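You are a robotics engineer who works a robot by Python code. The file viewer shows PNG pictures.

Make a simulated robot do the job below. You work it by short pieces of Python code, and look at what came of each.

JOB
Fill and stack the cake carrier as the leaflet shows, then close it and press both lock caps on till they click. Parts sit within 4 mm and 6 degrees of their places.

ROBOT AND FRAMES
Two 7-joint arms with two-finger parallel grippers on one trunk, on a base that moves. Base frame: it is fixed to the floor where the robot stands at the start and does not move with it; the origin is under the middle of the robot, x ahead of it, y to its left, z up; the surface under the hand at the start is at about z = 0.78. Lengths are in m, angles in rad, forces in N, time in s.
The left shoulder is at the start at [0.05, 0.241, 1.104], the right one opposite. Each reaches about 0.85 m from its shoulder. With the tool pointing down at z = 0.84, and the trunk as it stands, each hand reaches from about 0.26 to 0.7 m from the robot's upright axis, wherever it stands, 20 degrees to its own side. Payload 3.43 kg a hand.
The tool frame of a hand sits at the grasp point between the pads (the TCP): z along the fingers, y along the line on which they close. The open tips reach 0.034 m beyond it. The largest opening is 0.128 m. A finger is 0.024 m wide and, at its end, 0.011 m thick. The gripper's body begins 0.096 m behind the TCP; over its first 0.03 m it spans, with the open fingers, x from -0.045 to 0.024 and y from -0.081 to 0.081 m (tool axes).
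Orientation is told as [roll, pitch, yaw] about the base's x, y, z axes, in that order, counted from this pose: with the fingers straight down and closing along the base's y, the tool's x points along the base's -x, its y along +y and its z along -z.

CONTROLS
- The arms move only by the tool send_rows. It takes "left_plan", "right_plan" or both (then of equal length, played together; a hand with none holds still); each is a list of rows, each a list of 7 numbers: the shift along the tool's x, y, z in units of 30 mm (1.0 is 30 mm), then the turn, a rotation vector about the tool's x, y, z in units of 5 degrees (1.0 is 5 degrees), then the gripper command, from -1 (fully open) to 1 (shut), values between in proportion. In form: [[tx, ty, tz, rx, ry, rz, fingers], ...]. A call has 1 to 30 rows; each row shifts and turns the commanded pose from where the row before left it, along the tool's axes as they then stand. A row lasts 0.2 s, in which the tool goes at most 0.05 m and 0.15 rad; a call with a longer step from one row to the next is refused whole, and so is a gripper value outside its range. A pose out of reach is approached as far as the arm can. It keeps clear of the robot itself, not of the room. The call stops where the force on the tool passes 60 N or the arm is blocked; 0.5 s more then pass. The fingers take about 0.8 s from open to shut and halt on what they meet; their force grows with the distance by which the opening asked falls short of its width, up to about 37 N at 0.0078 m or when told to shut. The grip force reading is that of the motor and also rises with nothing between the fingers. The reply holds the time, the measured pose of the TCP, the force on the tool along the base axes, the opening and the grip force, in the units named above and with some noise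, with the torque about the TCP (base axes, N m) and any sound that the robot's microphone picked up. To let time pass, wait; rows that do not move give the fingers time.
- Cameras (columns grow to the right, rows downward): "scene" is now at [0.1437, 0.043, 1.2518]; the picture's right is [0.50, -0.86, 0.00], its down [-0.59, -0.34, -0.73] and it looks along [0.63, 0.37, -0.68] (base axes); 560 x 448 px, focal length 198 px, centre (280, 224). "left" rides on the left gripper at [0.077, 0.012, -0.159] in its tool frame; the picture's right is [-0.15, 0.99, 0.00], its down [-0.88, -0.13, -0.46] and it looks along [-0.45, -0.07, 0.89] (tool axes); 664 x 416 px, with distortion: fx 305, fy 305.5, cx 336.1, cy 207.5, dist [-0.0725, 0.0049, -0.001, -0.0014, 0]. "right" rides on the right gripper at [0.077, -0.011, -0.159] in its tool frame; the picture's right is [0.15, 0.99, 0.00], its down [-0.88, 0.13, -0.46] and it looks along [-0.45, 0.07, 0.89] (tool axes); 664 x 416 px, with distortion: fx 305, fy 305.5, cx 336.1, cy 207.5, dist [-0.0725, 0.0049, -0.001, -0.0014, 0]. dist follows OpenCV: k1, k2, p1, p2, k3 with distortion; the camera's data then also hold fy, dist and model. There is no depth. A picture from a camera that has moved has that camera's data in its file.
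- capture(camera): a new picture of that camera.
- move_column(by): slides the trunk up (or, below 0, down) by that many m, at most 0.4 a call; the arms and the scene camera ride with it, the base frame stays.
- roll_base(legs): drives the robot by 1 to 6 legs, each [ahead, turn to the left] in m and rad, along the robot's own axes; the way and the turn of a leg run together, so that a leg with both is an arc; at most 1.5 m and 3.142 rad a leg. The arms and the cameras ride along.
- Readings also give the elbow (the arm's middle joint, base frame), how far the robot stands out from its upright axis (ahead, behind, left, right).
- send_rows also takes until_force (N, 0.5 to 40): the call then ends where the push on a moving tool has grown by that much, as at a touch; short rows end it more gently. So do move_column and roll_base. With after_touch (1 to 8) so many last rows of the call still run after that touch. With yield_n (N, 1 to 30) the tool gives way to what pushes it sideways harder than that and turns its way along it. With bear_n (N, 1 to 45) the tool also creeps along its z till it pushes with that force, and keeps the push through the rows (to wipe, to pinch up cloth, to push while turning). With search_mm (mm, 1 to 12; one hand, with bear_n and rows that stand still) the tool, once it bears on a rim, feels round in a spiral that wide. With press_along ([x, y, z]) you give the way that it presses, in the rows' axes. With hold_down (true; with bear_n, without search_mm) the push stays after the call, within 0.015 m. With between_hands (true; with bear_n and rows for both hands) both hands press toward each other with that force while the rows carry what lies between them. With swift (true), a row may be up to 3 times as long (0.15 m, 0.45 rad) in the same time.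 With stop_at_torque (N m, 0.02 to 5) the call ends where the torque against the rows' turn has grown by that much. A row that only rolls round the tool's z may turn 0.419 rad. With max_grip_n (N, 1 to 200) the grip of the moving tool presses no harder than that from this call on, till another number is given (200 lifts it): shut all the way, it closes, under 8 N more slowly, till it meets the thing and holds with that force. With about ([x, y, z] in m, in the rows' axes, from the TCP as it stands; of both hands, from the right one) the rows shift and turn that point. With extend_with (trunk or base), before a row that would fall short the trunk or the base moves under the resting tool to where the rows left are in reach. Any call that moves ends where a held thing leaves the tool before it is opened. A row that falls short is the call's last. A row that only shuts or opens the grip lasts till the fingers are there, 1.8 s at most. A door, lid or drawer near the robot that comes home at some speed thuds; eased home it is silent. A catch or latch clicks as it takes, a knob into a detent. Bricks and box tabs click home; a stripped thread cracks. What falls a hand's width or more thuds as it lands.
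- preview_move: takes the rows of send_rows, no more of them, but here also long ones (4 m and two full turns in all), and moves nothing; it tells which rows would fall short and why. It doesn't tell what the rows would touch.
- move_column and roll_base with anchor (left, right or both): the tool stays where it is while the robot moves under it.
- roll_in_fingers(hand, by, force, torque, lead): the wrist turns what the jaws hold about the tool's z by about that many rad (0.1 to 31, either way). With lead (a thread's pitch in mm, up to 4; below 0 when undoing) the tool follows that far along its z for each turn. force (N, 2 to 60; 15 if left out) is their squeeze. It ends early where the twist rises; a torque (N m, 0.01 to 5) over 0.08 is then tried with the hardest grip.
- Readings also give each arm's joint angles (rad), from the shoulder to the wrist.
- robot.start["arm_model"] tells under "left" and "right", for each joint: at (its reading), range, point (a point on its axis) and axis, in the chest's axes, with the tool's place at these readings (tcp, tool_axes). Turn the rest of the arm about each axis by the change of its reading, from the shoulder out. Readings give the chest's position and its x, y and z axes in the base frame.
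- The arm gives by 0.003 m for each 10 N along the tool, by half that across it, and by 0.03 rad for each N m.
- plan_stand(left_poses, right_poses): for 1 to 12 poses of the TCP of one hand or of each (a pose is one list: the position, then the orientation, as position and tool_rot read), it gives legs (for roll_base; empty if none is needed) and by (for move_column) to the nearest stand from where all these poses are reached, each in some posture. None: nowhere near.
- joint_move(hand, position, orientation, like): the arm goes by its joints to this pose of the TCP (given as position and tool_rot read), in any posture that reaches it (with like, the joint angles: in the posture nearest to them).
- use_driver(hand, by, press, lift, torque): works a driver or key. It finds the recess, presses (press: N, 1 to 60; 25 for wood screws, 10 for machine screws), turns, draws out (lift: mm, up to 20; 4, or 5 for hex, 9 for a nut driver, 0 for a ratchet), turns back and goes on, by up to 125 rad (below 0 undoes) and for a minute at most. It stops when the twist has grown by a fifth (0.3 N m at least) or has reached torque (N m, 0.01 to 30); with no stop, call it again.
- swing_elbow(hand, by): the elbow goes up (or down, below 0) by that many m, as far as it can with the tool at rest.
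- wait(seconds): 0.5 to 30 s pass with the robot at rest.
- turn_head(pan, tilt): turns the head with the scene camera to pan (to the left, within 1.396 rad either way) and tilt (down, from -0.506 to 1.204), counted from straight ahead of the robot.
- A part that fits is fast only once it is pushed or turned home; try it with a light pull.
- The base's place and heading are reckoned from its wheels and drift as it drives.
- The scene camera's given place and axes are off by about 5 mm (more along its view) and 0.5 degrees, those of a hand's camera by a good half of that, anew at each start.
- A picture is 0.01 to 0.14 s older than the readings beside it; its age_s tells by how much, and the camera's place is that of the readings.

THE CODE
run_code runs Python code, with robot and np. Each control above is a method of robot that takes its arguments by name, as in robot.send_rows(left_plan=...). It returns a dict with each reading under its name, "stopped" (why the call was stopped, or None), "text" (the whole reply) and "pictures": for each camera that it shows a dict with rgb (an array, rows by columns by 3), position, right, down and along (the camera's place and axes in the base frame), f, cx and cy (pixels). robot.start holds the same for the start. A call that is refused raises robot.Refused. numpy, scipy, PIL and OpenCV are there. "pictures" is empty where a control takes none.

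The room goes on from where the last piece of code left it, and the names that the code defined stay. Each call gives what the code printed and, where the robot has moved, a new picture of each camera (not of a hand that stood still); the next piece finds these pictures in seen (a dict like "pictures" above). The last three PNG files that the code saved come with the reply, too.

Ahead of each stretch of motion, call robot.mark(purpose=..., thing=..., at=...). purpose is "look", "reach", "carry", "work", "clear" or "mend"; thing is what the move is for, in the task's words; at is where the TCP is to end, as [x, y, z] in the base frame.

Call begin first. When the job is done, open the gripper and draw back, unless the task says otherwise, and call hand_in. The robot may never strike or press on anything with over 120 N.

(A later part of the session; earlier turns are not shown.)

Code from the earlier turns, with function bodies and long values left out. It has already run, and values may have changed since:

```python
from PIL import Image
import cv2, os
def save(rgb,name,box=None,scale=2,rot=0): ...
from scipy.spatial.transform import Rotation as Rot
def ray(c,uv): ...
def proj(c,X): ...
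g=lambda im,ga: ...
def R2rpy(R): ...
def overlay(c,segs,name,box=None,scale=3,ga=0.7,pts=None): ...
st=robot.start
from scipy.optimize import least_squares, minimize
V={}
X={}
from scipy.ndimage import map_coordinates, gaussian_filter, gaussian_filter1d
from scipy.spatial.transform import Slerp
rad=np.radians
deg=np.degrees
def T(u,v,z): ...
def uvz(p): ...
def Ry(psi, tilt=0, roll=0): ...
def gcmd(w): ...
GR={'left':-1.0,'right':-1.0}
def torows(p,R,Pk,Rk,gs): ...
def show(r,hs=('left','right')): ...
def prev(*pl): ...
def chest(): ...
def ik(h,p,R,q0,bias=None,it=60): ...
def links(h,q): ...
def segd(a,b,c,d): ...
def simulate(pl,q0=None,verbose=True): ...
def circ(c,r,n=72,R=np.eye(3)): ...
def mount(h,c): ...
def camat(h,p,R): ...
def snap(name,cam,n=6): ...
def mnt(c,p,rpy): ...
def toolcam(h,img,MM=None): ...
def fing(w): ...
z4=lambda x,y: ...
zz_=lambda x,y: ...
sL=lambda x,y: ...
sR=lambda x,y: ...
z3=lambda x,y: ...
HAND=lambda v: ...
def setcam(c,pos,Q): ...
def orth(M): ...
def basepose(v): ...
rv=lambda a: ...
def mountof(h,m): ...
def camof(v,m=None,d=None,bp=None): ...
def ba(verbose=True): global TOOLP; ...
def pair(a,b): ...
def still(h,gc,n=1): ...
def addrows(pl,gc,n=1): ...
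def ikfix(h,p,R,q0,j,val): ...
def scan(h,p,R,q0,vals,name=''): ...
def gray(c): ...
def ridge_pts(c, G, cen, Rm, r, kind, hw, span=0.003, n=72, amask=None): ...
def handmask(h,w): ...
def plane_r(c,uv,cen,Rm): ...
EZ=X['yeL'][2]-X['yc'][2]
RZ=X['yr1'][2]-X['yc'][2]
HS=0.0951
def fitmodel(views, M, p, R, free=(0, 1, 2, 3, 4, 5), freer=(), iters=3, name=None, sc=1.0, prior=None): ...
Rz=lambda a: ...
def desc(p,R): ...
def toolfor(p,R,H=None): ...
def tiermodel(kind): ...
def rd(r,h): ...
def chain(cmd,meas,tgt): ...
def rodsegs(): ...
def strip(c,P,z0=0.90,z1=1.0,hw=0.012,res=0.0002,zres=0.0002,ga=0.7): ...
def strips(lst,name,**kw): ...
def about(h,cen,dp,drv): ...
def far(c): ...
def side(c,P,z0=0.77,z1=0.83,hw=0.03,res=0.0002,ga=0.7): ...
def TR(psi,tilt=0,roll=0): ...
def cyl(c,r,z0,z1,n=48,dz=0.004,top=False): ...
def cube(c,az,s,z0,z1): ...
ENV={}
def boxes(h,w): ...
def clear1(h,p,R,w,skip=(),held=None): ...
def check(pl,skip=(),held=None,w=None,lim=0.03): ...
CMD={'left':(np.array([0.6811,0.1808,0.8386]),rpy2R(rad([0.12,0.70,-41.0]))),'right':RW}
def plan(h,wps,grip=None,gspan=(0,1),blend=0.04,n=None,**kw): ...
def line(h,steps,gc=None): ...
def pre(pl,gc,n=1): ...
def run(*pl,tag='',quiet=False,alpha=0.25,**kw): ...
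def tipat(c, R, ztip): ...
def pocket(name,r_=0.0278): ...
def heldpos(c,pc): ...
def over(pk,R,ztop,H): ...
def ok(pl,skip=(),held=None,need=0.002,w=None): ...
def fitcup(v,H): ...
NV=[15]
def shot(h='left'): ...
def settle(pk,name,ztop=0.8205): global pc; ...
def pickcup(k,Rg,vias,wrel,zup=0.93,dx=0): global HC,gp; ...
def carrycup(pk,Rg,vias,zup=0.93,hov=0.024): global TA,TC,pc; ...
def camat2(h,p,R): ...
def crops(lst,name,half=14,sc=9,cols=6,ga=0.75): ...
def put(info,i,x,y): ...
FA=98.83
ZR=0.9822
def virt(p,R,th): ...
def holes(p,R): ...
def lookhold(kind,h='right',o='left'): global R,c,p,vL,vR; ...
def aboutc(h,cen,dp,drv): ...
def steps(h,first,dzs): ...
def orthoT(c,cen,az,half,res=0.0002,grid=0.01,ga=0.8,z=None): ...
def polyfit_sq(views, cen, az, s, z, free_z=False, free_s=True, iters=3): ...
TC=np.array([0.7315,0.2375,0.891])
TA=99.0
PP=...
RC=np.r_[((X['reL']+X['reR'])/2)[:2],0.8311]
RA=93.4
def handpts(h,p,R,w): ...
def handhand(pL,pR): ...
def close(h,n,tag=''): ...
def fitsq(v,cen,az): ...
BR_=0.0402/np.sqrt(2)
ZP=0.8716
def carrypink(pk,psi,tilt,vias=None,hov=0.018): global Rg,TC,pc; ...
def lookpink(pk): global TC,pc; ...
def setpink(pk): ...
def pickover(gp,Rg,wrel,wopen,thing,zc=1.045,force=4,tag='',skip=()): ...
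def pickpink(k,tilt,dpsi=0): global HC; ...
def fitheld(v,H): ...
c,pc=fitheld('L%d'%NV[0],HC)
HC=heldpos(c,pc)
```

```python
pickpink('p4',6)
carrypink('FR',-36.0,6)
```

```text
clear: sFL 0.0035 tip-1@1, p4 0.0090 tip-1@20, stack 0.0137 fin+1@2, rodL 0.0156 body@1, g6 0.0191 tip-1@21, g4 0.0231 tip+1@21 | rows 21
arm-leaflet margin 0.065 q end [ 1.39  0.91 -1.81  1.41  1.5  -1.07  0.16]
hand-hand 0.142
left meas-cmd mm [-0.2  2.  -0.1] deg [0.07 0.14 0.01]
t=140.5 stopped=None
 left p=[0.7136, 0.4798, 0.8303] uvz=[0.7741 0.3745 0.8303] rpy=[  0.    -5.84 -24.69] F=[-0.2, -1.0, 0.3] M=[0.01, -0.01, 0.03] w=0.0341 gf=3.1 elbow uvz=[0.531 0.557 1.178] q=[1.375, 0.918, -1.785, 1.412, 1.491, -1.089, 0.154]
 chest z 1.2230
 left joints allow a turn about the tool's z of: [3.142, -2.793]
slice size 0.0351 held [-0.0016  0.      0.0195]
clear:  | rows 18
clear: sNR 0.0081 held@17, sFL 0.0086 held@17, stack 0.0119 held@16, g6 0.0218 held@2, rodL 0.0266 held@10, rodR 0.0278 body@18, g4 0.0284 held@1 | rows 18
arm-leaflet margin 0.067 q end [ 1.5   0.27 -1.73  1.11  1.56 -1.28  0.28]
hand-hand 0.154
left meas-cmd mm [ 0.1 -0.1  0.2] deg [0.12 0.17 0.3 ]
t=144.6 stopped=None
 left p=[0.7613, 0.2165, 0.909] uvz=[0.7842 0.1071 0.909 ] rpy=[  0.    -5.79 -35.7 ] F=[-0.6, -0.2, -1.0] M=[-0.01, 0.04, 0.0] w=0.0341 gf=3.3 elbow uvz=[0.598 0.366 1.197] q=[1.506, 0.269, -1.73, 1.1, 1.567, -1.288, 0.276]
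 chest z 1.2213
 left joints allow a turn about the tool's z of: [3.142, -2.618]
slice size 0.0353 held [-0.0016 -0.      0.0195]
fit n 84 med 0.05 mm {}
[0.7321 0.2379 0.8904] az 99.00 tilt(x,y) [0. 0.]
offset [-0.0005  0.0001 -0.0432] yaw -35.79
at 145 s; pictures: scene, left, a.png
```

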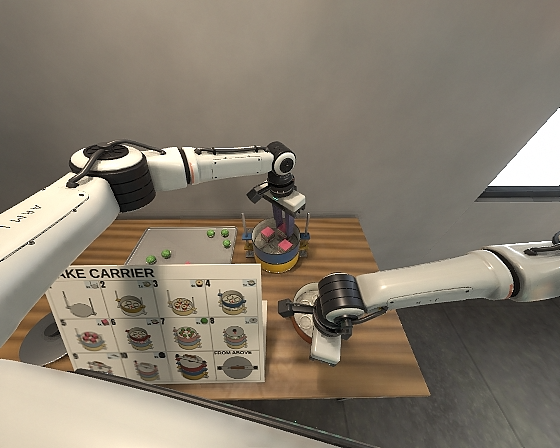

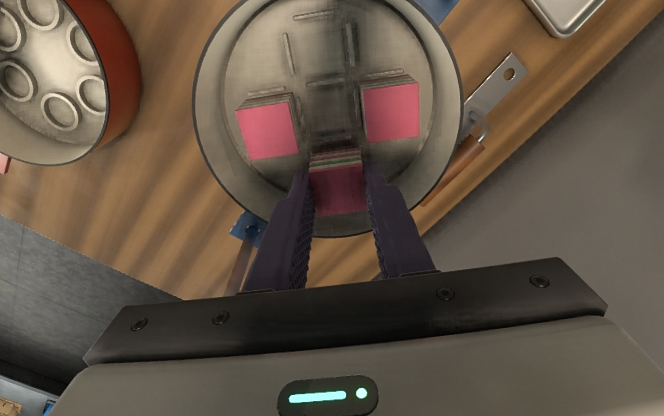

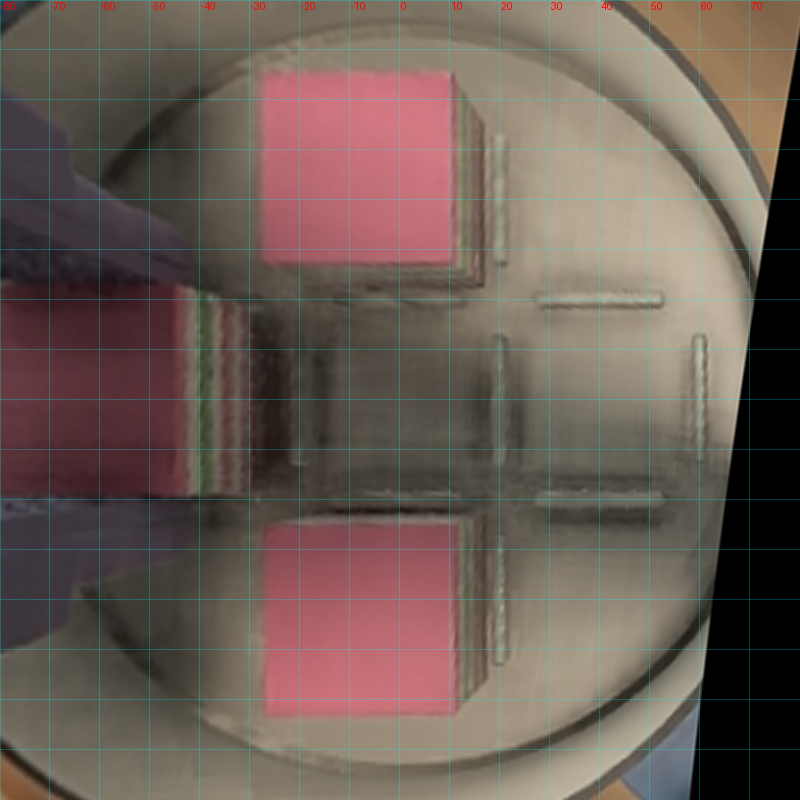

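```python
setpink('FR')
assert abs(pc[2]-ZP)<0.002 and np.linalg.norm((pocket('FR',BR_)-pc)[:2])<0.002
pickpink('p2',-6)
carrypink('NL',-36.0,-6)
```

```text
left meas-cmd mm [-0.9 -0.1  0. ] deg [ 0.12 -0.03  0.13]
t=146.4 stopped=stopped in row 7 (left hand): the force on the tool changed by as much as was asked; the commanded pose now lies on the row's line, as far along as the tool got
 left p=[0.7603, 0.2164, 0.8913] uvz=[0.7832 0.1071 0.8913] rpy=[  0.11  -5.9  -35.81] F=[-0.4, -0.1, -0.6] M=[-0.01, -0.02, -0.03] w=0.0341 gf=3.1 elbow uvz=[0.599 0.366 1.188] q=[1.471, 0.264, -1.735, 1.086, 1.545, -1.26, 0.274]
 chest z 1.2212
 left joints allow a turn about the tool's z of: [3.142, -2.618]
 stopped in row 7 (left hand): the force on the tool changed by as much as was asked; the commanded pose now lies on the row's line, as far along as the tool got
slice size 0.0346 held [-0.0017 -0.      0.0195]
fit n 85 med 0.04 mm {}
[0.7321 0.2381 0.8913] az 99.00 tilt(x,y) [0. 0.]
offset [ 0.0003 -0.0004 -0.0244] yaw -35.9
top z 0.8715
clear: sFR 0.0031 tip+1@1, sNR 0.0082 tip-1@1, sFL 0.0086 tip+1@1, p2 0.0090 tip+1@19, stack 0.0134 fin+1@2, rodR 0.0146 body@1, rodL 0.0285 tip+1@9 | rows 20
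arm-leaflet margin 0.052 q end [ 1.42  1.06 -1.87  1.64  1.47 -1.25  0.14]
hand-hand 0.151
left meas-cmd mm [1.4 0.5 1.5] deg [ 0.09  0.03 -0.  ]
t=154.6 stopped=None
 left p=[0.622, 0.511, 0.8319] uvz=[0.6878 0.4183 0.8319] rpy=[  0.06   6.07 -30.6 ] F=[0.2, 0.0, 0.4] M=[0.0, 0.01, 0.0] w=0.0350 gf=0.2 elbow uvz=[0.504 0.587 1.191] q=[1.419, 1.056, -1.864, 1.635, 1.477, -1.258, 0.134]
 chest z 1.2209
 left joints allow a turn about the tool's z of: [3.142, -2.793]
slice size 0.0338 held [ 0.0013 -0.      0.0202]
clear:  | rows 18
clear: sFL 0.0088 held@17, sNR 0.0094 held@17, stack 0.0119 held@16, rodL 0.0282 body@18 | rows 18
arm-leaflet margin 0.055 q end [ 1.53  0.35 -1.76  1.25  1.63 -1.47  0.33]
hand-hand 0.137
left meas-cmd mm [-1.2  0.7 -1.3] deg [-0.01 -0.11  0.01]
t=158.9 stopped=None
 left p=[0.7011, 0.2604, 0.9082] uvz=[0.7308 0.159  0.9082] rpy=[  0.06   5.9  -35.98] F=[0.6, -0.3, 0.1] M=[-0.04, 0.0, 0.02] w=0.0334 gf=3.5 elbow uvz=[0.601 0.394 1.201] q=[1.515, 0.36, -1.738, 1.262, 1.613, -1.475, 0.332]
 chest z 1.2202
 left joints allow a turn about the tool's z of: [3.316, -2.618]
slice size 0.0331 held [ 0.0022 -0.      0.0202]
fit n 74 med 0.05 mm {}
[0.7313 0.2384 0.8909] az 99.00 tilt(x,y) [0. 0.]
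offset [ 0.0012 -0.0004 -0.0417] yaw -36.09
at 159 s; pictures: scene, left, a.png
```

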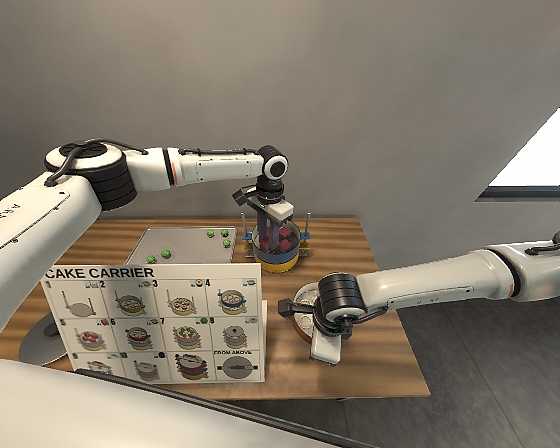

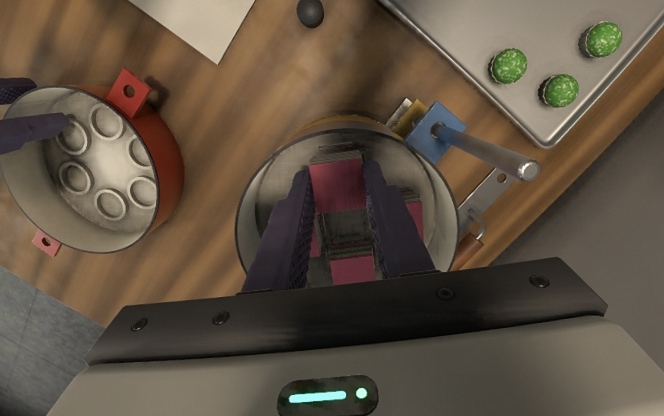

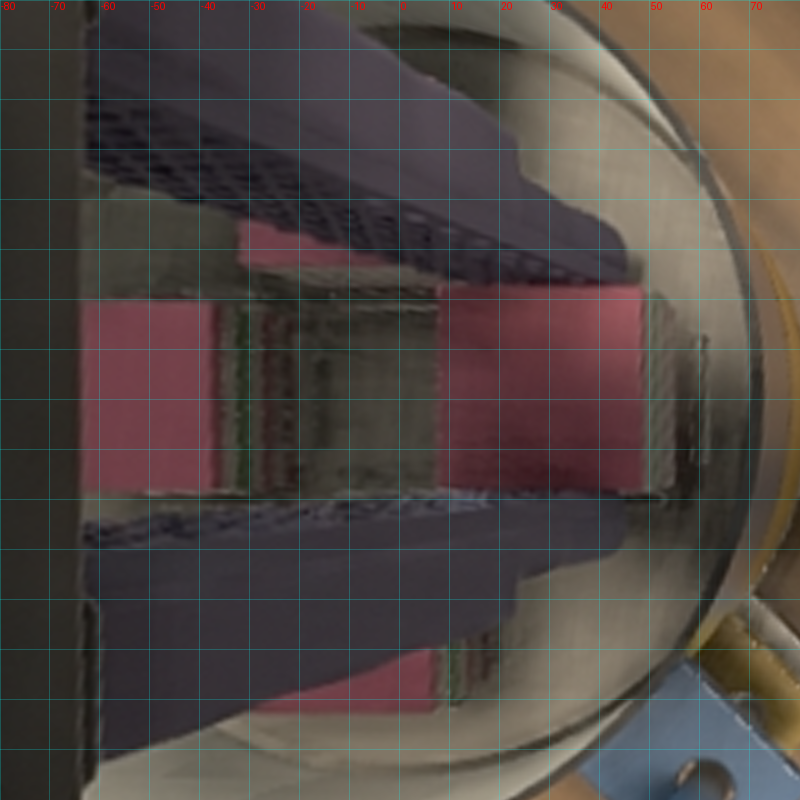

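```python
c,pc=fitheld('L%d'%NV[0],np.array([0.0013,0,0.0225])); HC=heldpos(c,pc); print((pocket('NL',BR_)-pc).round(4))
setpink('NL')
```

```text
slice size 0.0335 held [0.001  0.     0.0225]
[ 0.0004  0.0001 -0.0394]
left meas-cmd mm [-0.6 -0.   0. ] deg [-0.01 -0.08  0.01]
t=160.8 stopped=stopped in row 7 (left hand): the force on the tool changed by as much as was asked; the commanded pose now lies on the row's line, as far along as the tool got
 left p=[0.7013, 0.26, 0.8945] uvz=[0.7309 0.1586 0.8945] rpy=[  0.06   5.9  -35.98] F=[-0.1, -0.2, -0.2] M=[0.01, -0.04, 0.03] w=0.0334 gf=4.0 elbow uvz=[0.597 0.393 1.198] q=[1.504, 0.353, -1.77, 1.244, 1.616, -1.438, 0.323]
 chest z 1.2197
 left joints allow a turn about the tool's z of: [3.316, -2.618]
 stopped in row 7 (left hand): the force on the tool changed by as much as was asked; the commanded pose now lies on the row's line, as far along as the tool got
slice size 0.0335 held [0.0009 0.     0.0225]
fit n 71 med 0.05 mm {}
[0.7314 0.2387 0.8912] az 99.00 tilt(x,y) [0. 0.]
offset [-0.0001 -0.0005 -0.0242] yaw -36.02
top z 0.8712
at 161 s; pictures: scene, left, a.png
```

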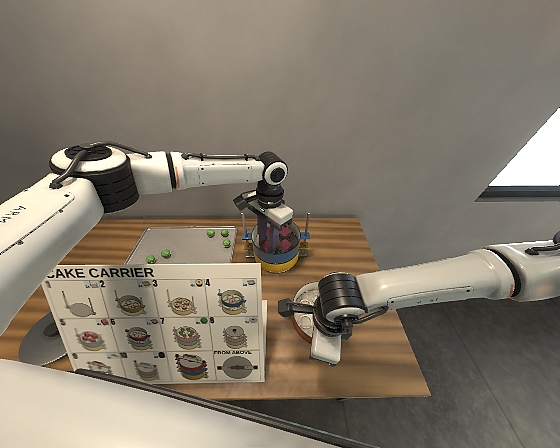

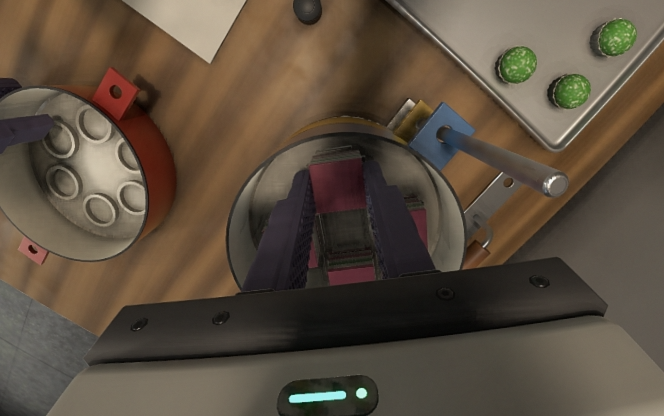

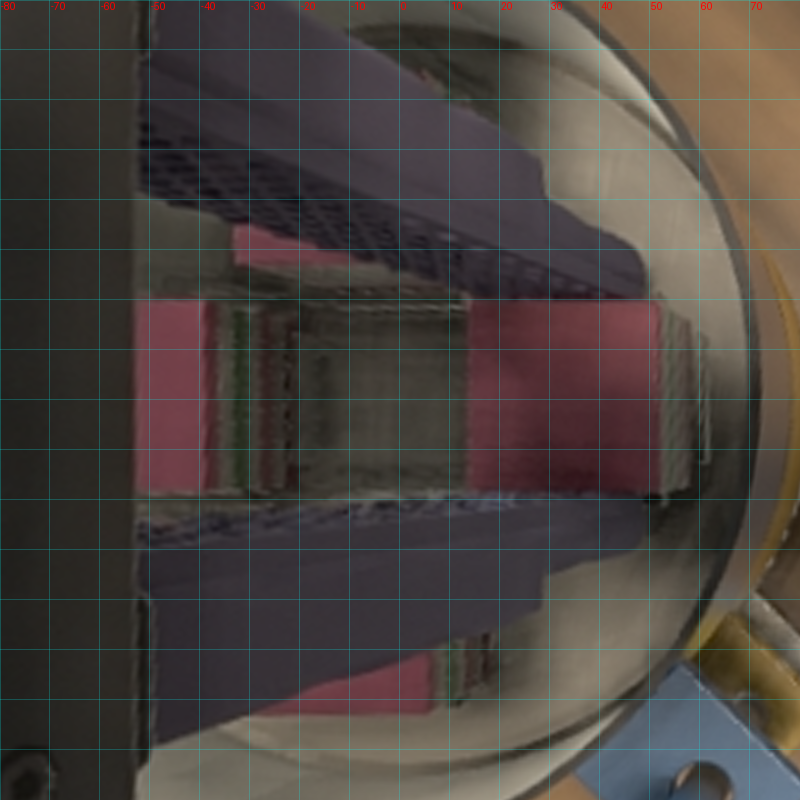

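```python
LW=(T(0.785,0.43,1.075),TR(-20,0,-24))
print(proj(camat2('left',*LW),[X['rodL'],X['rodR'],TC]+[X['g%d'%i] for i in range(1,7)]).round(0))
p0,Rn=CMD['left']; GR['left']=gcmd(0.042)
pL=plan('left',[(np.r_[p0[:2],1.06],Rn),LW],grip=gcmd(0.046),blend=0.06,acc=0.014); pL=pre(pL,gcmd(0.042)); ok(pL)
n=len(pL['rows']); pR=dict(h='right',rows=[[0,0,0,0,0,0,GR['right']]]*(n-5)+[[0,0,0,0,0,0,1.0]]*5,P=[CMD['right'][0]]*n,R=[CMD['right'][1]]*n,g=1.0)
robot.mark(purpose='clear',thing='pink slice',at=[float(x) for x in LW[0]])
r=run(pL,pR,tag='waitL2')
vL=shot('left'); cl=camof(vL)
p,R=fitmodel([(cl,None)],tiermodel('b')[:1],TC,Rz(TA),free=(0,1)); print(desc(p,R))
orthoT(cl,np.r_[p[:2],ZP],TA+45,0.08,0.0002).save('a.png')
for k in ('FL','FR','NL','NR'):
    pk=p+Rz(TA)@(Rz(TA).T@(pocket(k,BR_)-TC)); x,n_,m_=polyfit_sq([(cl,None)],pk,54,0.033,ZP); print(k,((x[:2]-pk[:2])*1000).round(1),deg(x[2]).round(1),n_)
vR=shot('right'); c=camof(vR); mk=handmask('right',0.002)
p,R=fitmodel([(c,mk)],tiermodel('r'),RC,Rz(RA),free=(0,1,2,5),freer=('ring',),name='b.png'); print(desc(p,R),RC)
HOLD=(c['tR'].T@(p-c['tp']),c['tR'].T@R); print(HOLD[0])
orthoT(c,p+[0,0,RZ],deg(np.arctan2(R[1,0],R[0,0])),0.08,0.00016).save('c.png')
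```

```text
[[221. 188.]
 [151. 223.]
 [226. 180.]
 [508.   7.]
 [478.  47.]
 [449.  -2.]
 [406. 157.]
 [375. 170.]
 [351. 143.]]
clear: sNL 0.0033 tip+1@1, sFL 0.0108 tip+1@1, sNR 0.0113 tip-1@1, stack 0.0122 fin+1@1, rodL 0.0155 body@1 | rows 15
arm-leaflet margin 0.091 q end [ 1.7   0.97 -1.54  1.    1.98 -1.76 -0.05]
left meas-cmd mm [ 0.6 -0.4 -1.8] deg [ 0.2   0.13 -0.02]
right meas-cmd mm [-0.8  0.3  0.1] deg [0.25 0.02 0.13]
t=164.7 stopped=None
 left p=[0.7172, 0.5359, 1.0732] uvz=[0.7856 0.4295 1.0732] rpy=[-23.84   0.17 -11.92] F=[0.0, 0.0, -0.9] M=[0.01, -0.02, 0.0] w=0.0457 gf=0.1 elbow uvz=[0.525 0.561 1.243] q=[1.698, 0.963, -1.532, 0.988, 1.974, -1.768, -0.049]
 right p=[0.4646, 0.096, 0.8311] uvz=[0.4735 0.0296 0.8311] rpy=[-6.000e-02  2.900e-01 -9.643e+01] F=[-1.3, 0.3, -0.4] M=[0.14, -0.03, 0.02] w=0.0044 gf=37.0 elbow uvz=[ 0.465 -0.255  1.172] q=[1.436, 0.356, -1.979, 2.072, -1.916, 1.237, 0.283]
 chest z 1.2180
 left joints allow a turn about the tool's z of: [2.967, -3.142]
 right joints allow a turn about the tool's z of: [3.316, -3.316]
fit n 116 med 0.36 mm {}
[0.7304 0.2405 0.8912] az 99.00 tilt(x,y) [0. 0.]
FL [-0.1 -2. ] 54.4 36
FR [-0.7 -0.5] 54.6 34
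NL [ 0.4 -0.9] 54.1 36
NR [ 1.1 -1.3] 54.2 36
fit n 252 med 0.13 mm {'ring': np.float64(-0.17)}
[0.5394 0.0863 0.831 ] az 93.34 tilt(x,y) [0. 0.] [0.54060725 0.08683422 0.8311    ]
[-1.10667872e-03  7.55787870e-02 -8.61228543e-05]
at 165 s; pictures: scene, right, left, a.png, b.png, c.png
```

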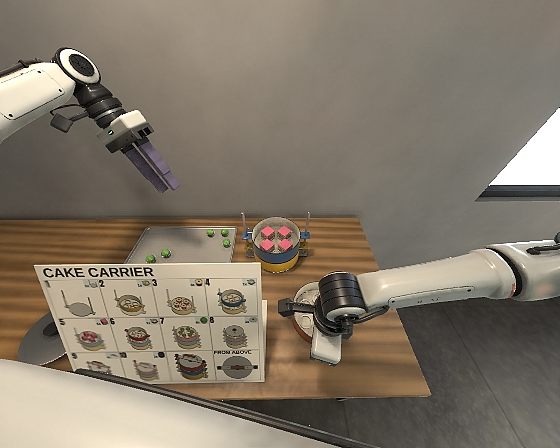

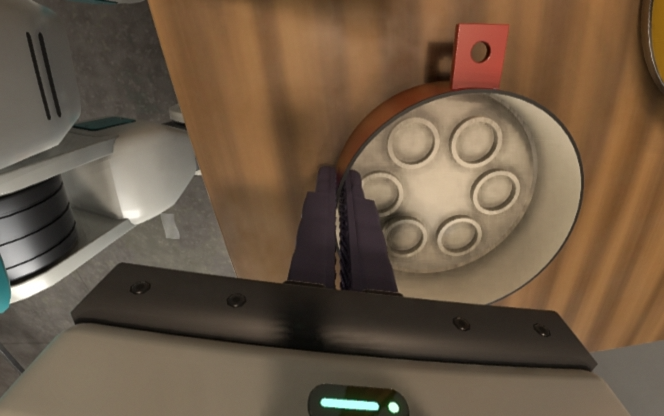

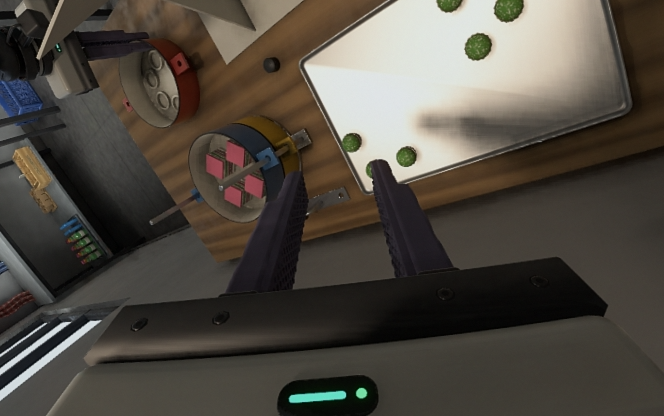

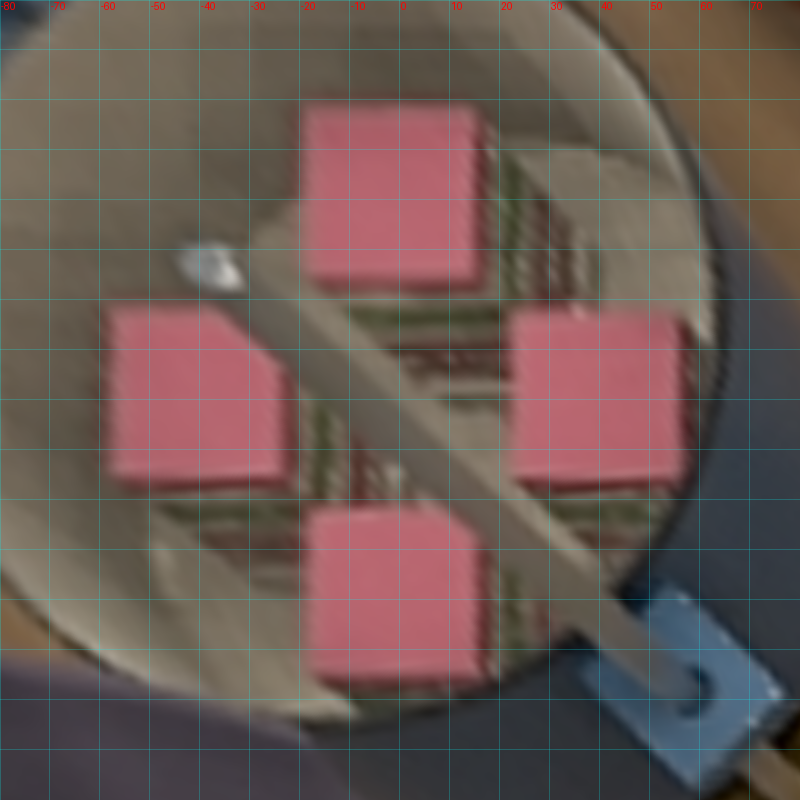

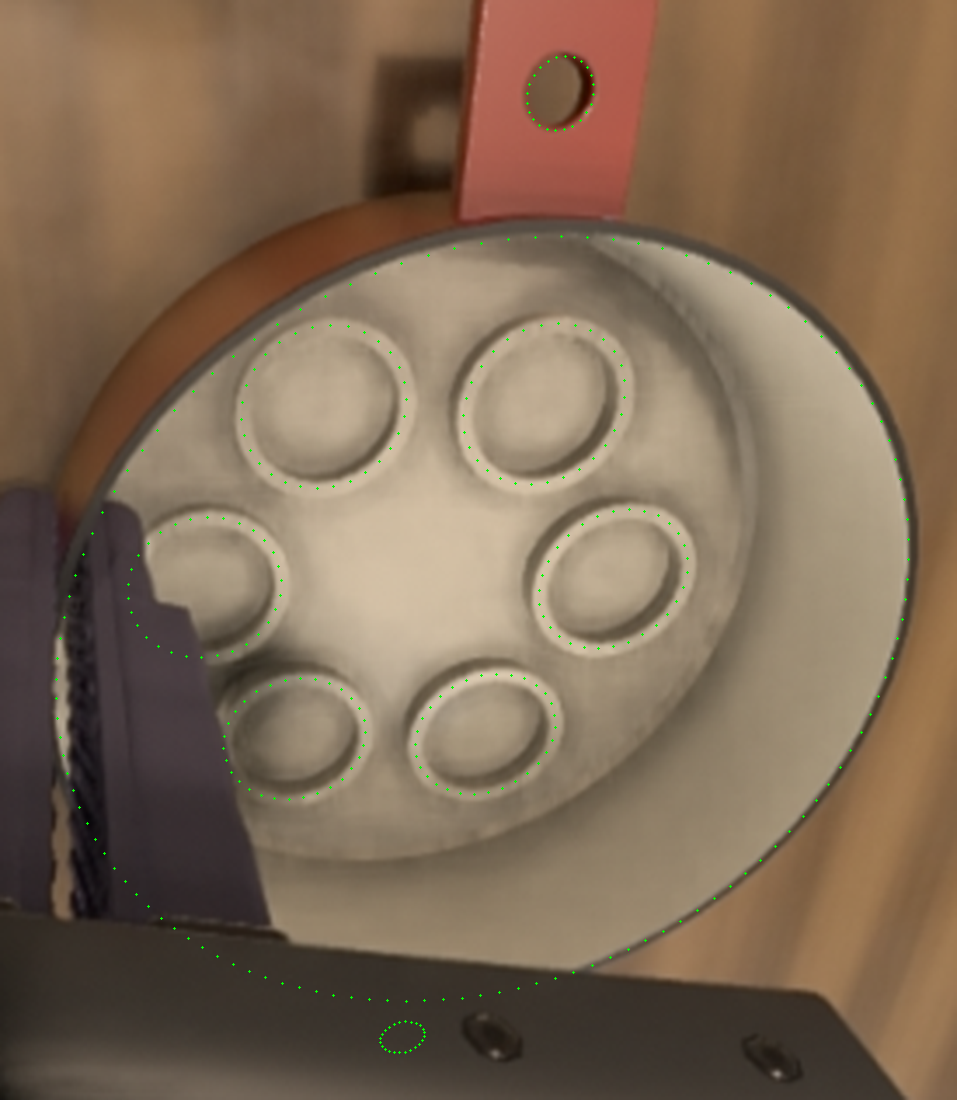

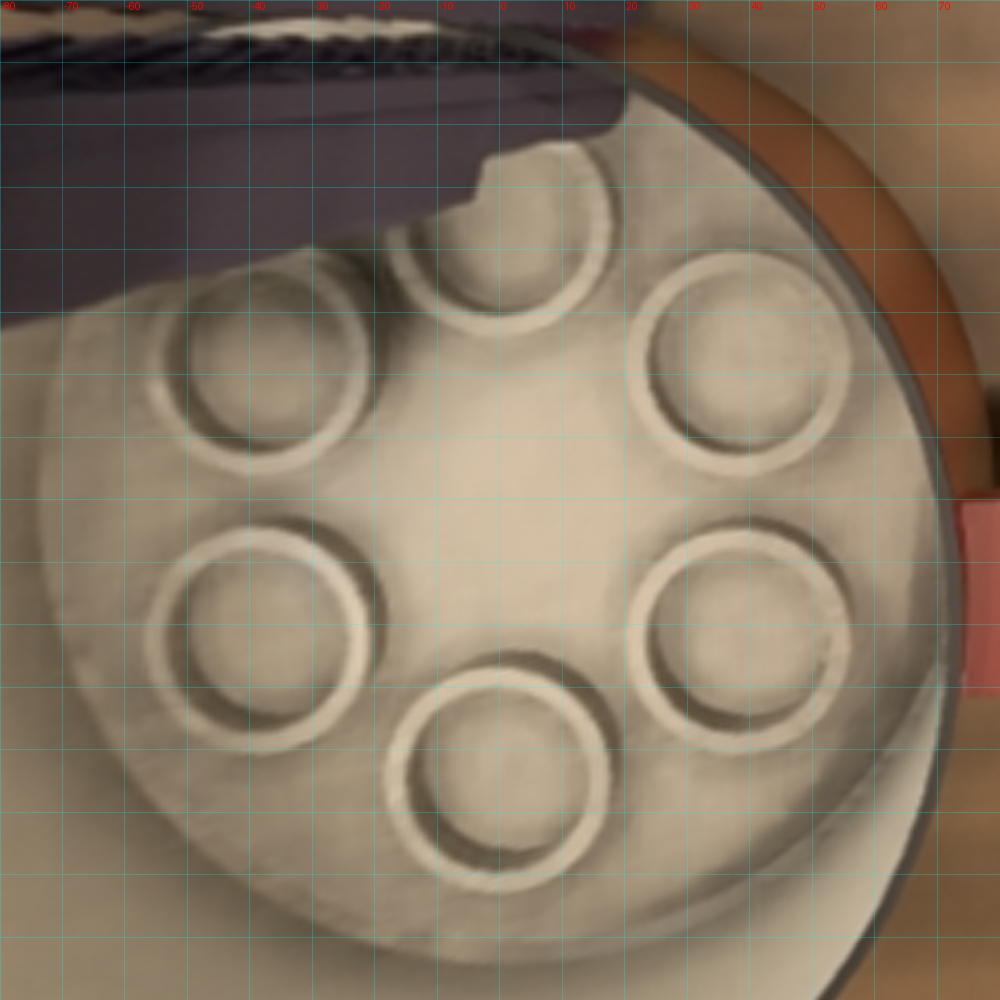

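```python
def tiermodel(kind):
    M=[(np.zeros(3),0.0759,'in_bright',0.0005,0.003,120,'rim')]
    M+=[(np.array([s*HS,0,EZ]),0.005,'edge',0.0005,0.0017,24,'hole') for s in (1,-1)]
    if kind=='y': M+=[(np.array([a*0.0278,b*0.0278,RZ]),0.0205,'bright',0.0012,0.003,36,'ring') for a in (1,-1) for b in (1,-1)]
    if kind=='r': M+=[(np.array([0.0444*np.cos(a),0.0444*np.sin(a),RZ]),0.0164,'bright',0.001,0.003,30,'ring') for a in rad(np.arange(30,360,60))]
    return M
del ENV['red']
for k in ('sFL','sFR','sNL','sNR'): ENV.pop(k)
pt,Rt=toolfor(np.array([0.7312,0.2378,1.001]),Rz(FA)); print(uvz(pt),deg(R2rpy(Rt)))
p0,Rn=CMD['right']
pR=plan('right',[(np.r_[p0[:2],0.90],Rn),(T(0.51,0.035,1.072),Rn),(np.r_[pt[:2],1.072],Rt),(pt,Rt)],blend=[0.03,0.05,0.028],vmax=0.038,acc=0.012)
for p_,R_ in zip(pR['P'],pR['R']): print(uvz(p_+R_@HOLD[0]).round(3),end=' | ')
print(); o1=check(pR,held=(HOLD[0],0.078,0.054,0.0),lim=0.05); o2=check(pR,held=(HOLD[0],0.11,0.012,-0.007),lim=0.05); simulate(pR); t=prev(pR)
hh=handhand(dict(P=[CMD['left'][0]],R=[CMD['left'][1]]),pR)
if 'every row' in t and o1['rodR'][0]>0.011 and o1['leaflet'][0]>0.02 and o2['leaflet'][0]>0.015 and hh>0.04:
    robot.mark(purpose='carry',thing='red tier',at=[float(pt[0]),float(pt[1]),0.943])
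    r=run(pR,tag='hoverRed')
    lookhold('r'); snap('Sx','scene')
    strips([(vR,'rodL'),(vL,'rodL'),(vL,'rodR'),('Sx','rodL'),('Sx','rodR')],'a.png',z0=0.92,z1=1.02,res=0.00012,zres=0.00012,hw=0.016)
    u=proj(c,holes(p,R)[0])[0].astype(int)
    overlay(c,[],'b.png',(u[0]-45,max(0,u[1]-45),u[0]+45,u[1]+45),10,0.8,pts=np.vstack([circ(holes(p,R)[0],0.005,24),circ(np.r_[holes(p,R)[0][:2],ZR],0.0038,24)]))
```

```text
[0.68295634 0.14543129 1.0010061 ] [-6.52772429e-02  3.16584041e-01 -9.09880793e+01]
[0.547 0.009 0.837] | [0.547 0.009 0.854] | [0.547 0.009 0.881] | [0.551 0.01  0.916] | [0.558 0.011 0.952] | [0.565 0.012 0.987] | [0.572 0.013 1.022] | [0.586 0.019 1.055] | [0.613 0.036 1.071] | [0.644 0.056 1.072] | [0.675 0.077 1.072] | [0.705 0.097 1.072] | [0.736 0.118 1.072] | [0.757 0.132 1.051] | [0.757 0.132 1.024] | [0.757 0.132 1.007] | [0.757 0.132 1.001] | 
clear: rodR 0.0128 held@15, rodL 0.0132 held@15, leaflet 0.0284 cam@1 | rows 17
clear: rodR 0.0068 held@17, rodL 0.0068 held@17, leaflet 0.0281 held@10 | rows 17
right sim q [ 1.68 -0.17 -1.67  1.03 -1.42  1.52 -0.42] elbow [ 0.503 -0.096  1.248] min axis-leaflet 0.154 err 0.0000
17 rows: every row is in reach
hand-hand 0.162
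right meas-cmd mm [-0.8 -0.6 -0. ] deg [-0.03 -0.06 -0.06]
t=168.5 stopped=None
 right p=[0.6549, 0.2396, 1.001] uvz=[0.6821 0.1449 1.001 ] rpy=[  0.     0.29 -91.04] F=[0.3, -0.1, -2.3] M=[0.02, 0.15, 0.05] w=0.0044 gf=37.3 elbow uvz=[ 0.503 -0.097  1.249] q=[1.662, -0.164, -1.655, 1.038, -1.44, 1.527, -0.417]
 chest z 1.2210
 right joints allow a turn about the tool's z of: [3.491, -2.443]
R51 L52 [0.6549 0.2396 1.0013] [-6.000e-02  3.500e-01 -9.098e+01]
fit n 252 med 0.17 mm {}
[0.7305 0.2377 1.0006] az 98.52 tilt(x,y) [-0.23  0.67]
[[0.7164 0.3316 0.992 ]
 [0.7446 0.1435 0.9943]] [0.7465 0.1442 0.9822] [0.7174 0.3319 0.9822]
at 168 s; pictures: scene, right, a.png, b.png
```

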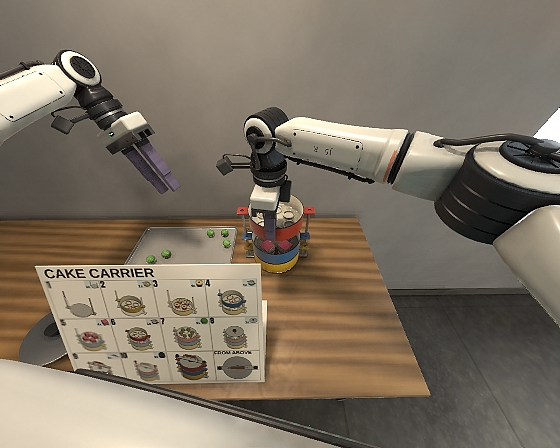

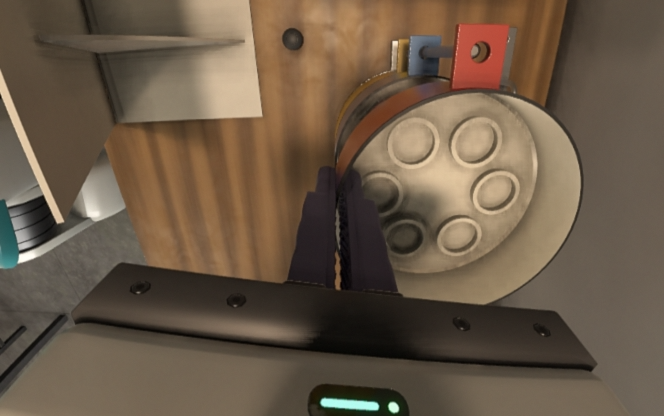

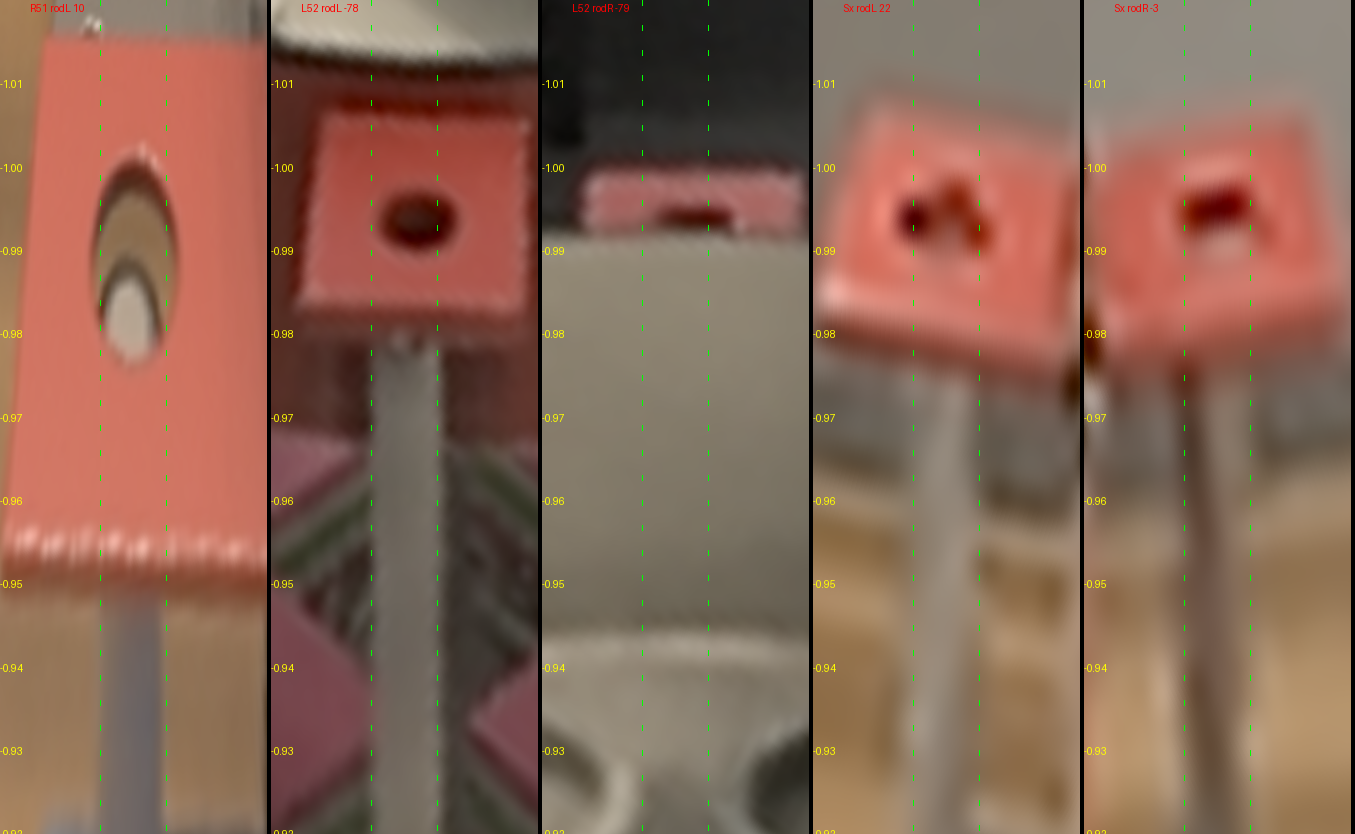

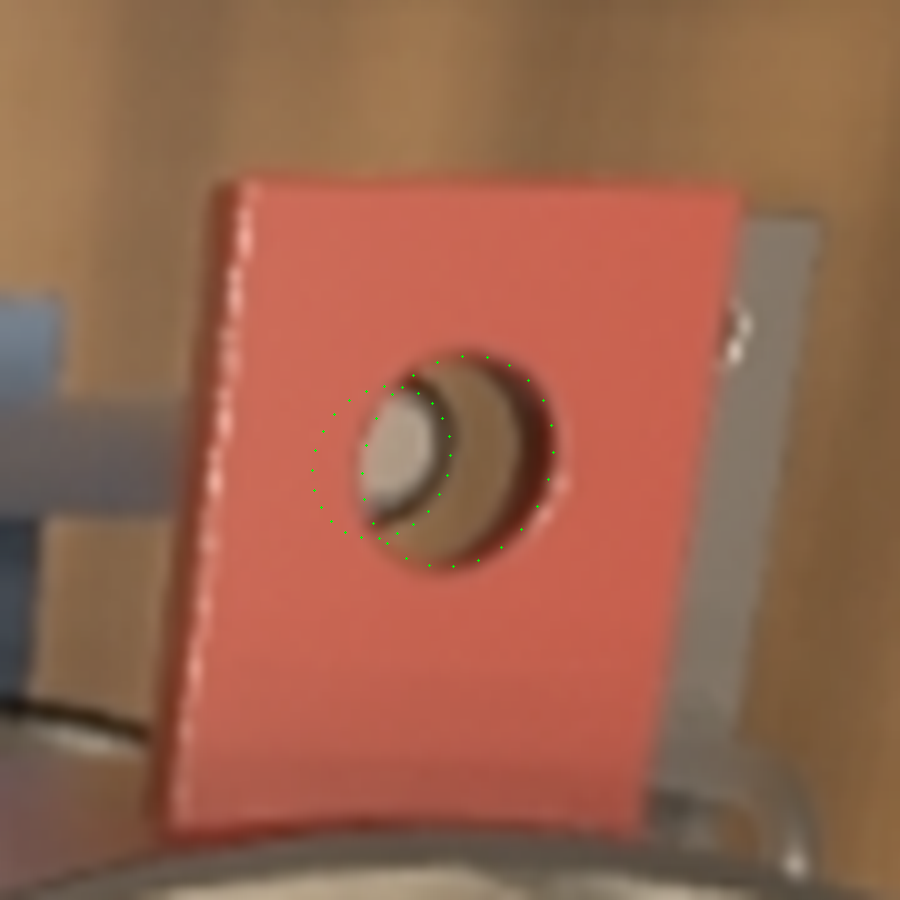

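```python
pR=steps('right',aboutc('right',p,[0.0009,0.0004,-0.002],[0,0,0.33]),[0.003]*4+[0.005]*7+[0.003]*5)
t=prev(pR)
r=run(pR,tag='seatRed',until_force=5)
lookhold('r')
save(g(V[vL]['rgb'],0.7),'a.png',(130,100,320,260),6)
```

```text
17 rows: every row is in reach
right meas-cmd mm [-0.5  0.1  0. ] deg [-0.02 -0.11 -0.26]
t=172.4 stopped=stopped in row 17 (right hand): the force on the tool changed by as much as was asked; the commanded pose now lies on the row's line, as far along as the tool got
 right p=[0.6559, 0.2401, 0.9436] uvz=[0.6832 0.1453 0.9436] rpy=[ 6.000e-02  2.900e-01 -9.093e+01] F=[0.1, 0.4, -1.4] M=[-0.03, 0.12, 0.01] w=0.0044 gf=36.8 elbow uvz=[ 0.501 -0.092  1.214] q=[1.564, -0.176, -1.717, 1.023, -1.497, 1.438, -0.421]
 chest z 1.2210
 right joints allow a turn about the tool's z of: [3.491, -2.443]
 stopped in row 17 (right hand): the force on the tool changed by as much as was asked; the commanded pose now lies on the row's line, as far along as the tool got
R53 L54 [0.6548 0.2401 0.9432] [-6.000e-02  3.700e-01 -9.091e+01]
fit n 247 med 0.17 mm {}
[0.7303 0.2383 0.9429] az 98.49 tilt(x,y) [-0.14  0.63]
[[0.7163 0.3323 0.9343]
 [0.7444 0.1442 0.9365]] [0.7465 0.1442 0.9822] [0.7174 0.3319 0.9822]
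at 172 s; pictures: scene, right, a.png
```

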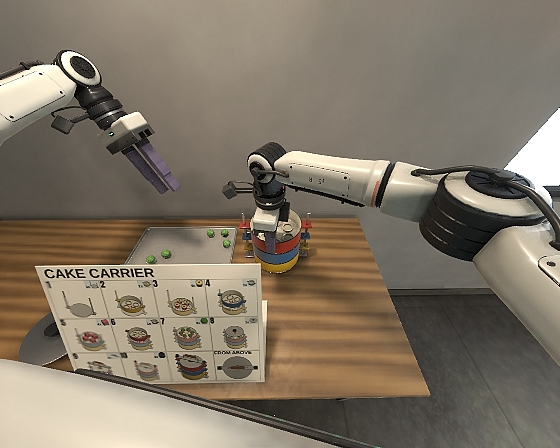

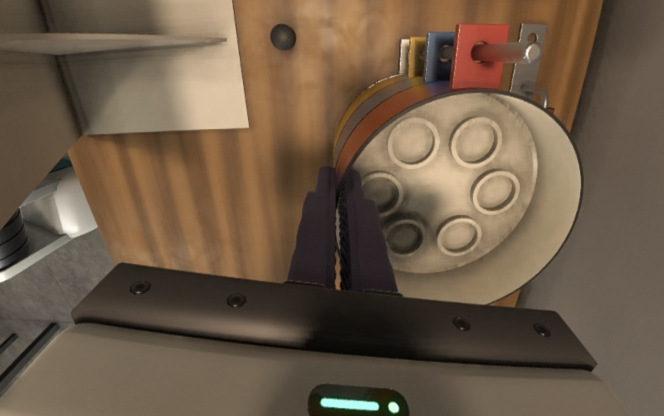

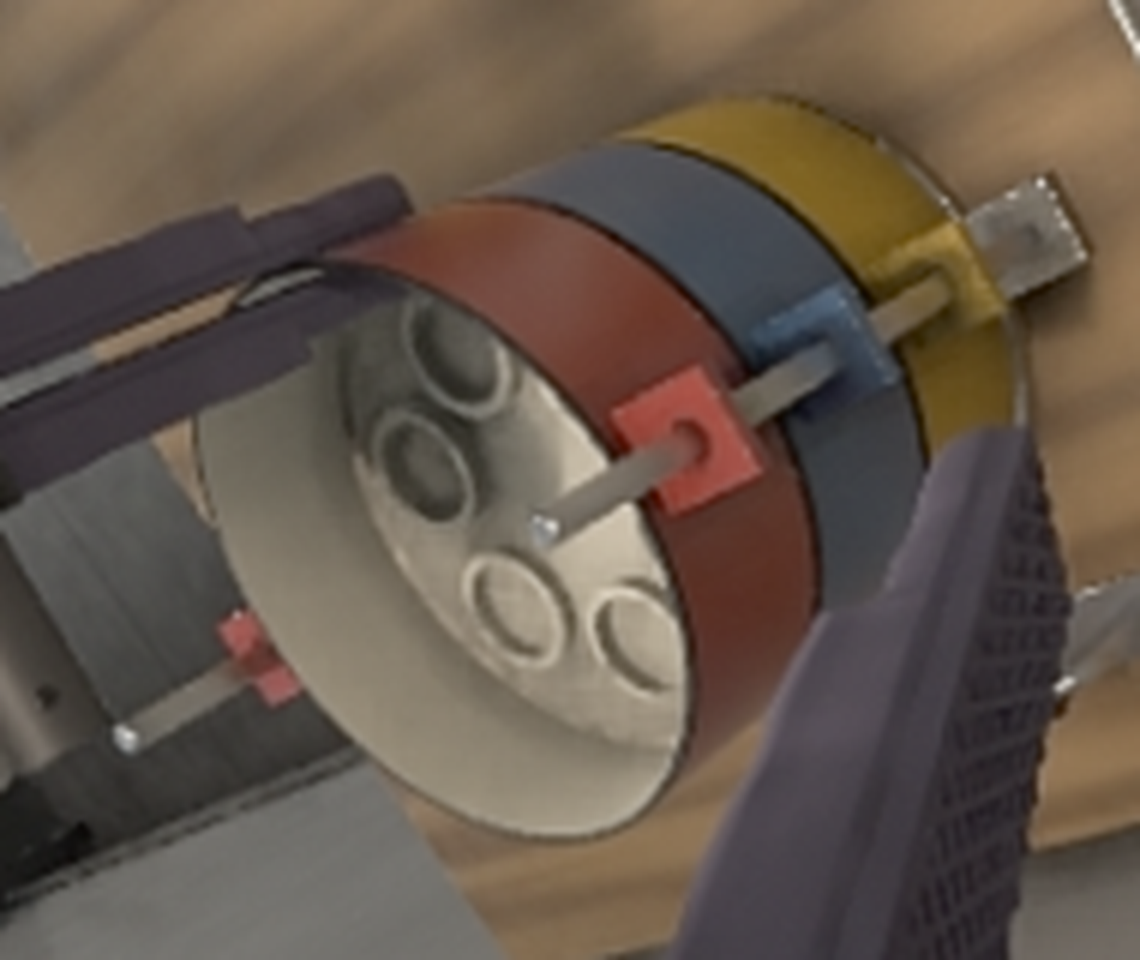

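```python
def greenpts(c,P_,r_=0.0135,mk=None):
    rgb=np.asarray(c['rgb'],float); G=gaussian_filter((rgb[...,1]-0.5*(rgb[...,0]+rgb[...,2]))/(rgb.sum(2)/3+20),0.6)
    d=P_-c['position']; D=np.linalg.norm(d); d/=D; a=np.cross(d,[0,0,1.]); 
    if np.linalg.norm(a)<1e-3: a=np.array([1.,0,0])
    a/=np.linalg.norm(a); b=np.cross(a,d); out=[]; off=np.linspace(0.006,0.02,71)
    for t in np.linspace(0,2*np.pi,36,endpoint=False):
        e=a*np.cos(t)+b*np.sin(t)
        if e[2]<-0.12: continue   # lower side is hidden by the paper cup
        uv=proj(c,P_+np.outer(off,e))
        if (uv<1).any() or (uv[:,0]>662).any() or (uv[:,1]>414).any() or (mk and not(mk(uv[0]) and mk(uv[45]))): continue
        pr=map_coordinates(G,[uv[:,1],uv[:,0]],order=1); top=np.percentile(pr[:30],75)
        if top<0.15: continue
        idx=np.nonzero(pr>0.5*top)[0]
        if idx[-1]<len(off)-2: out.append(uv[idx[-1]])
    return np.array(out).reshape(-1,2)
def fitball(vs,P_,r_=0.0135,fz=0.01,fr=0.003,fxy=0.01,it=2):
    x=np.r_[P_,r_]; x0=x.copy()
    for _ in range(it):
        D=[]
        for c,mk in vs:
            uv=greenpts(c,x[:3],mk=mk)
            if len(uv)>7: D.append((c['position'],ray(c,uv)))
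        def res(y): return np.r_[np.concatenate([(np.linalg.norm(np.cross(y[:3]-o,rr),axis=1)-y[3])/0.0003 for o,rr in D]),(y-x0)/[fxy,fxy,fz,fr]]
        s=least_squares(res,x,loss='soft_l1',x_scale=0.001); x=s.x
    return x,len(D),np.median(np.abs(s.fun))*0.3
lv=[v for v in V if v[0]=='L' and 'w' in V[v] and v not in('L4','L5','L6')]
MK={}
def mkv(v):
    if v not in MK: MK[v]=handmask(HAND(v),V[v].get('w',0.128))
    return MK[v]
GP={}
for i in range(1,7):
    k='g%d'%i; vs=[]
    for v in ['L3','R3','R4','L12','L13','L16','L19','L22','L26','L29','L36','L42','L45','L46','L48','L49','L50']:
        if v in V:
            c=camof(v); u=proj(c,X[k])[0]
            if 10<u[0]<654 and 10<u[1]<400 and mkv(v)(u): vs.append((c,mkv(v)))
    x,n_,m_=fitball(vs,X[k]-[0,0,0.002]); GP[k]=x[:3]; print(k,x.round(4),uvz(x[:3]).round(4)[:2],n_,round(m_,2))
def rings(k): return np.vstack([circ(np.r_[GP[k][:2],z],r_,28) for z,r_ in ((0.780,0.0105),(0.794,0.0142))])
o=Image.new('RGB',(1500,1000))
for j,(v,k) in enumerate([('L13','g4'),('L48','g6'),('L48','g4'),('L36','g3'),('L36','g1'),('L12','g2')]):
    c=camof(v); u=proj(c,GP[k])[0].astype(int); overlay(c,[],'t.png',(u[0]-35,u[1]-35,u[0]+35,u[1]+35),7,0.7,pts=rings(k)); o.paste(Image.open('t.png'),(500*(j%3),500*(j//3)))
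os.remove('t.png'); o.save('a.png')
```

```text
g1 [0.6382 0.6531 0.7985 0.0135] [0.7239 0.5567] 9 0.5
g2 [0.668  0.6157 0.7988 0.0133] [0.7481 0.5155] 10 0.37
g3 [0.6078 0.5964 0.7989 0.0134] [0.6858 0.5048] 9 0.41
g4 [0.7808 0.4995 0.7989 0.0132] [0.8434 0.3845] 10 0.36
g5 [0.7908 0.4467 0.7987 0.0133] [0.8459 0.3309] 9 0.33
g6 [0.7415 0.4222 0.7992 0.0132] [0.7936 0.3135] 8 0.43
at 172 s; pictures: a.png
```

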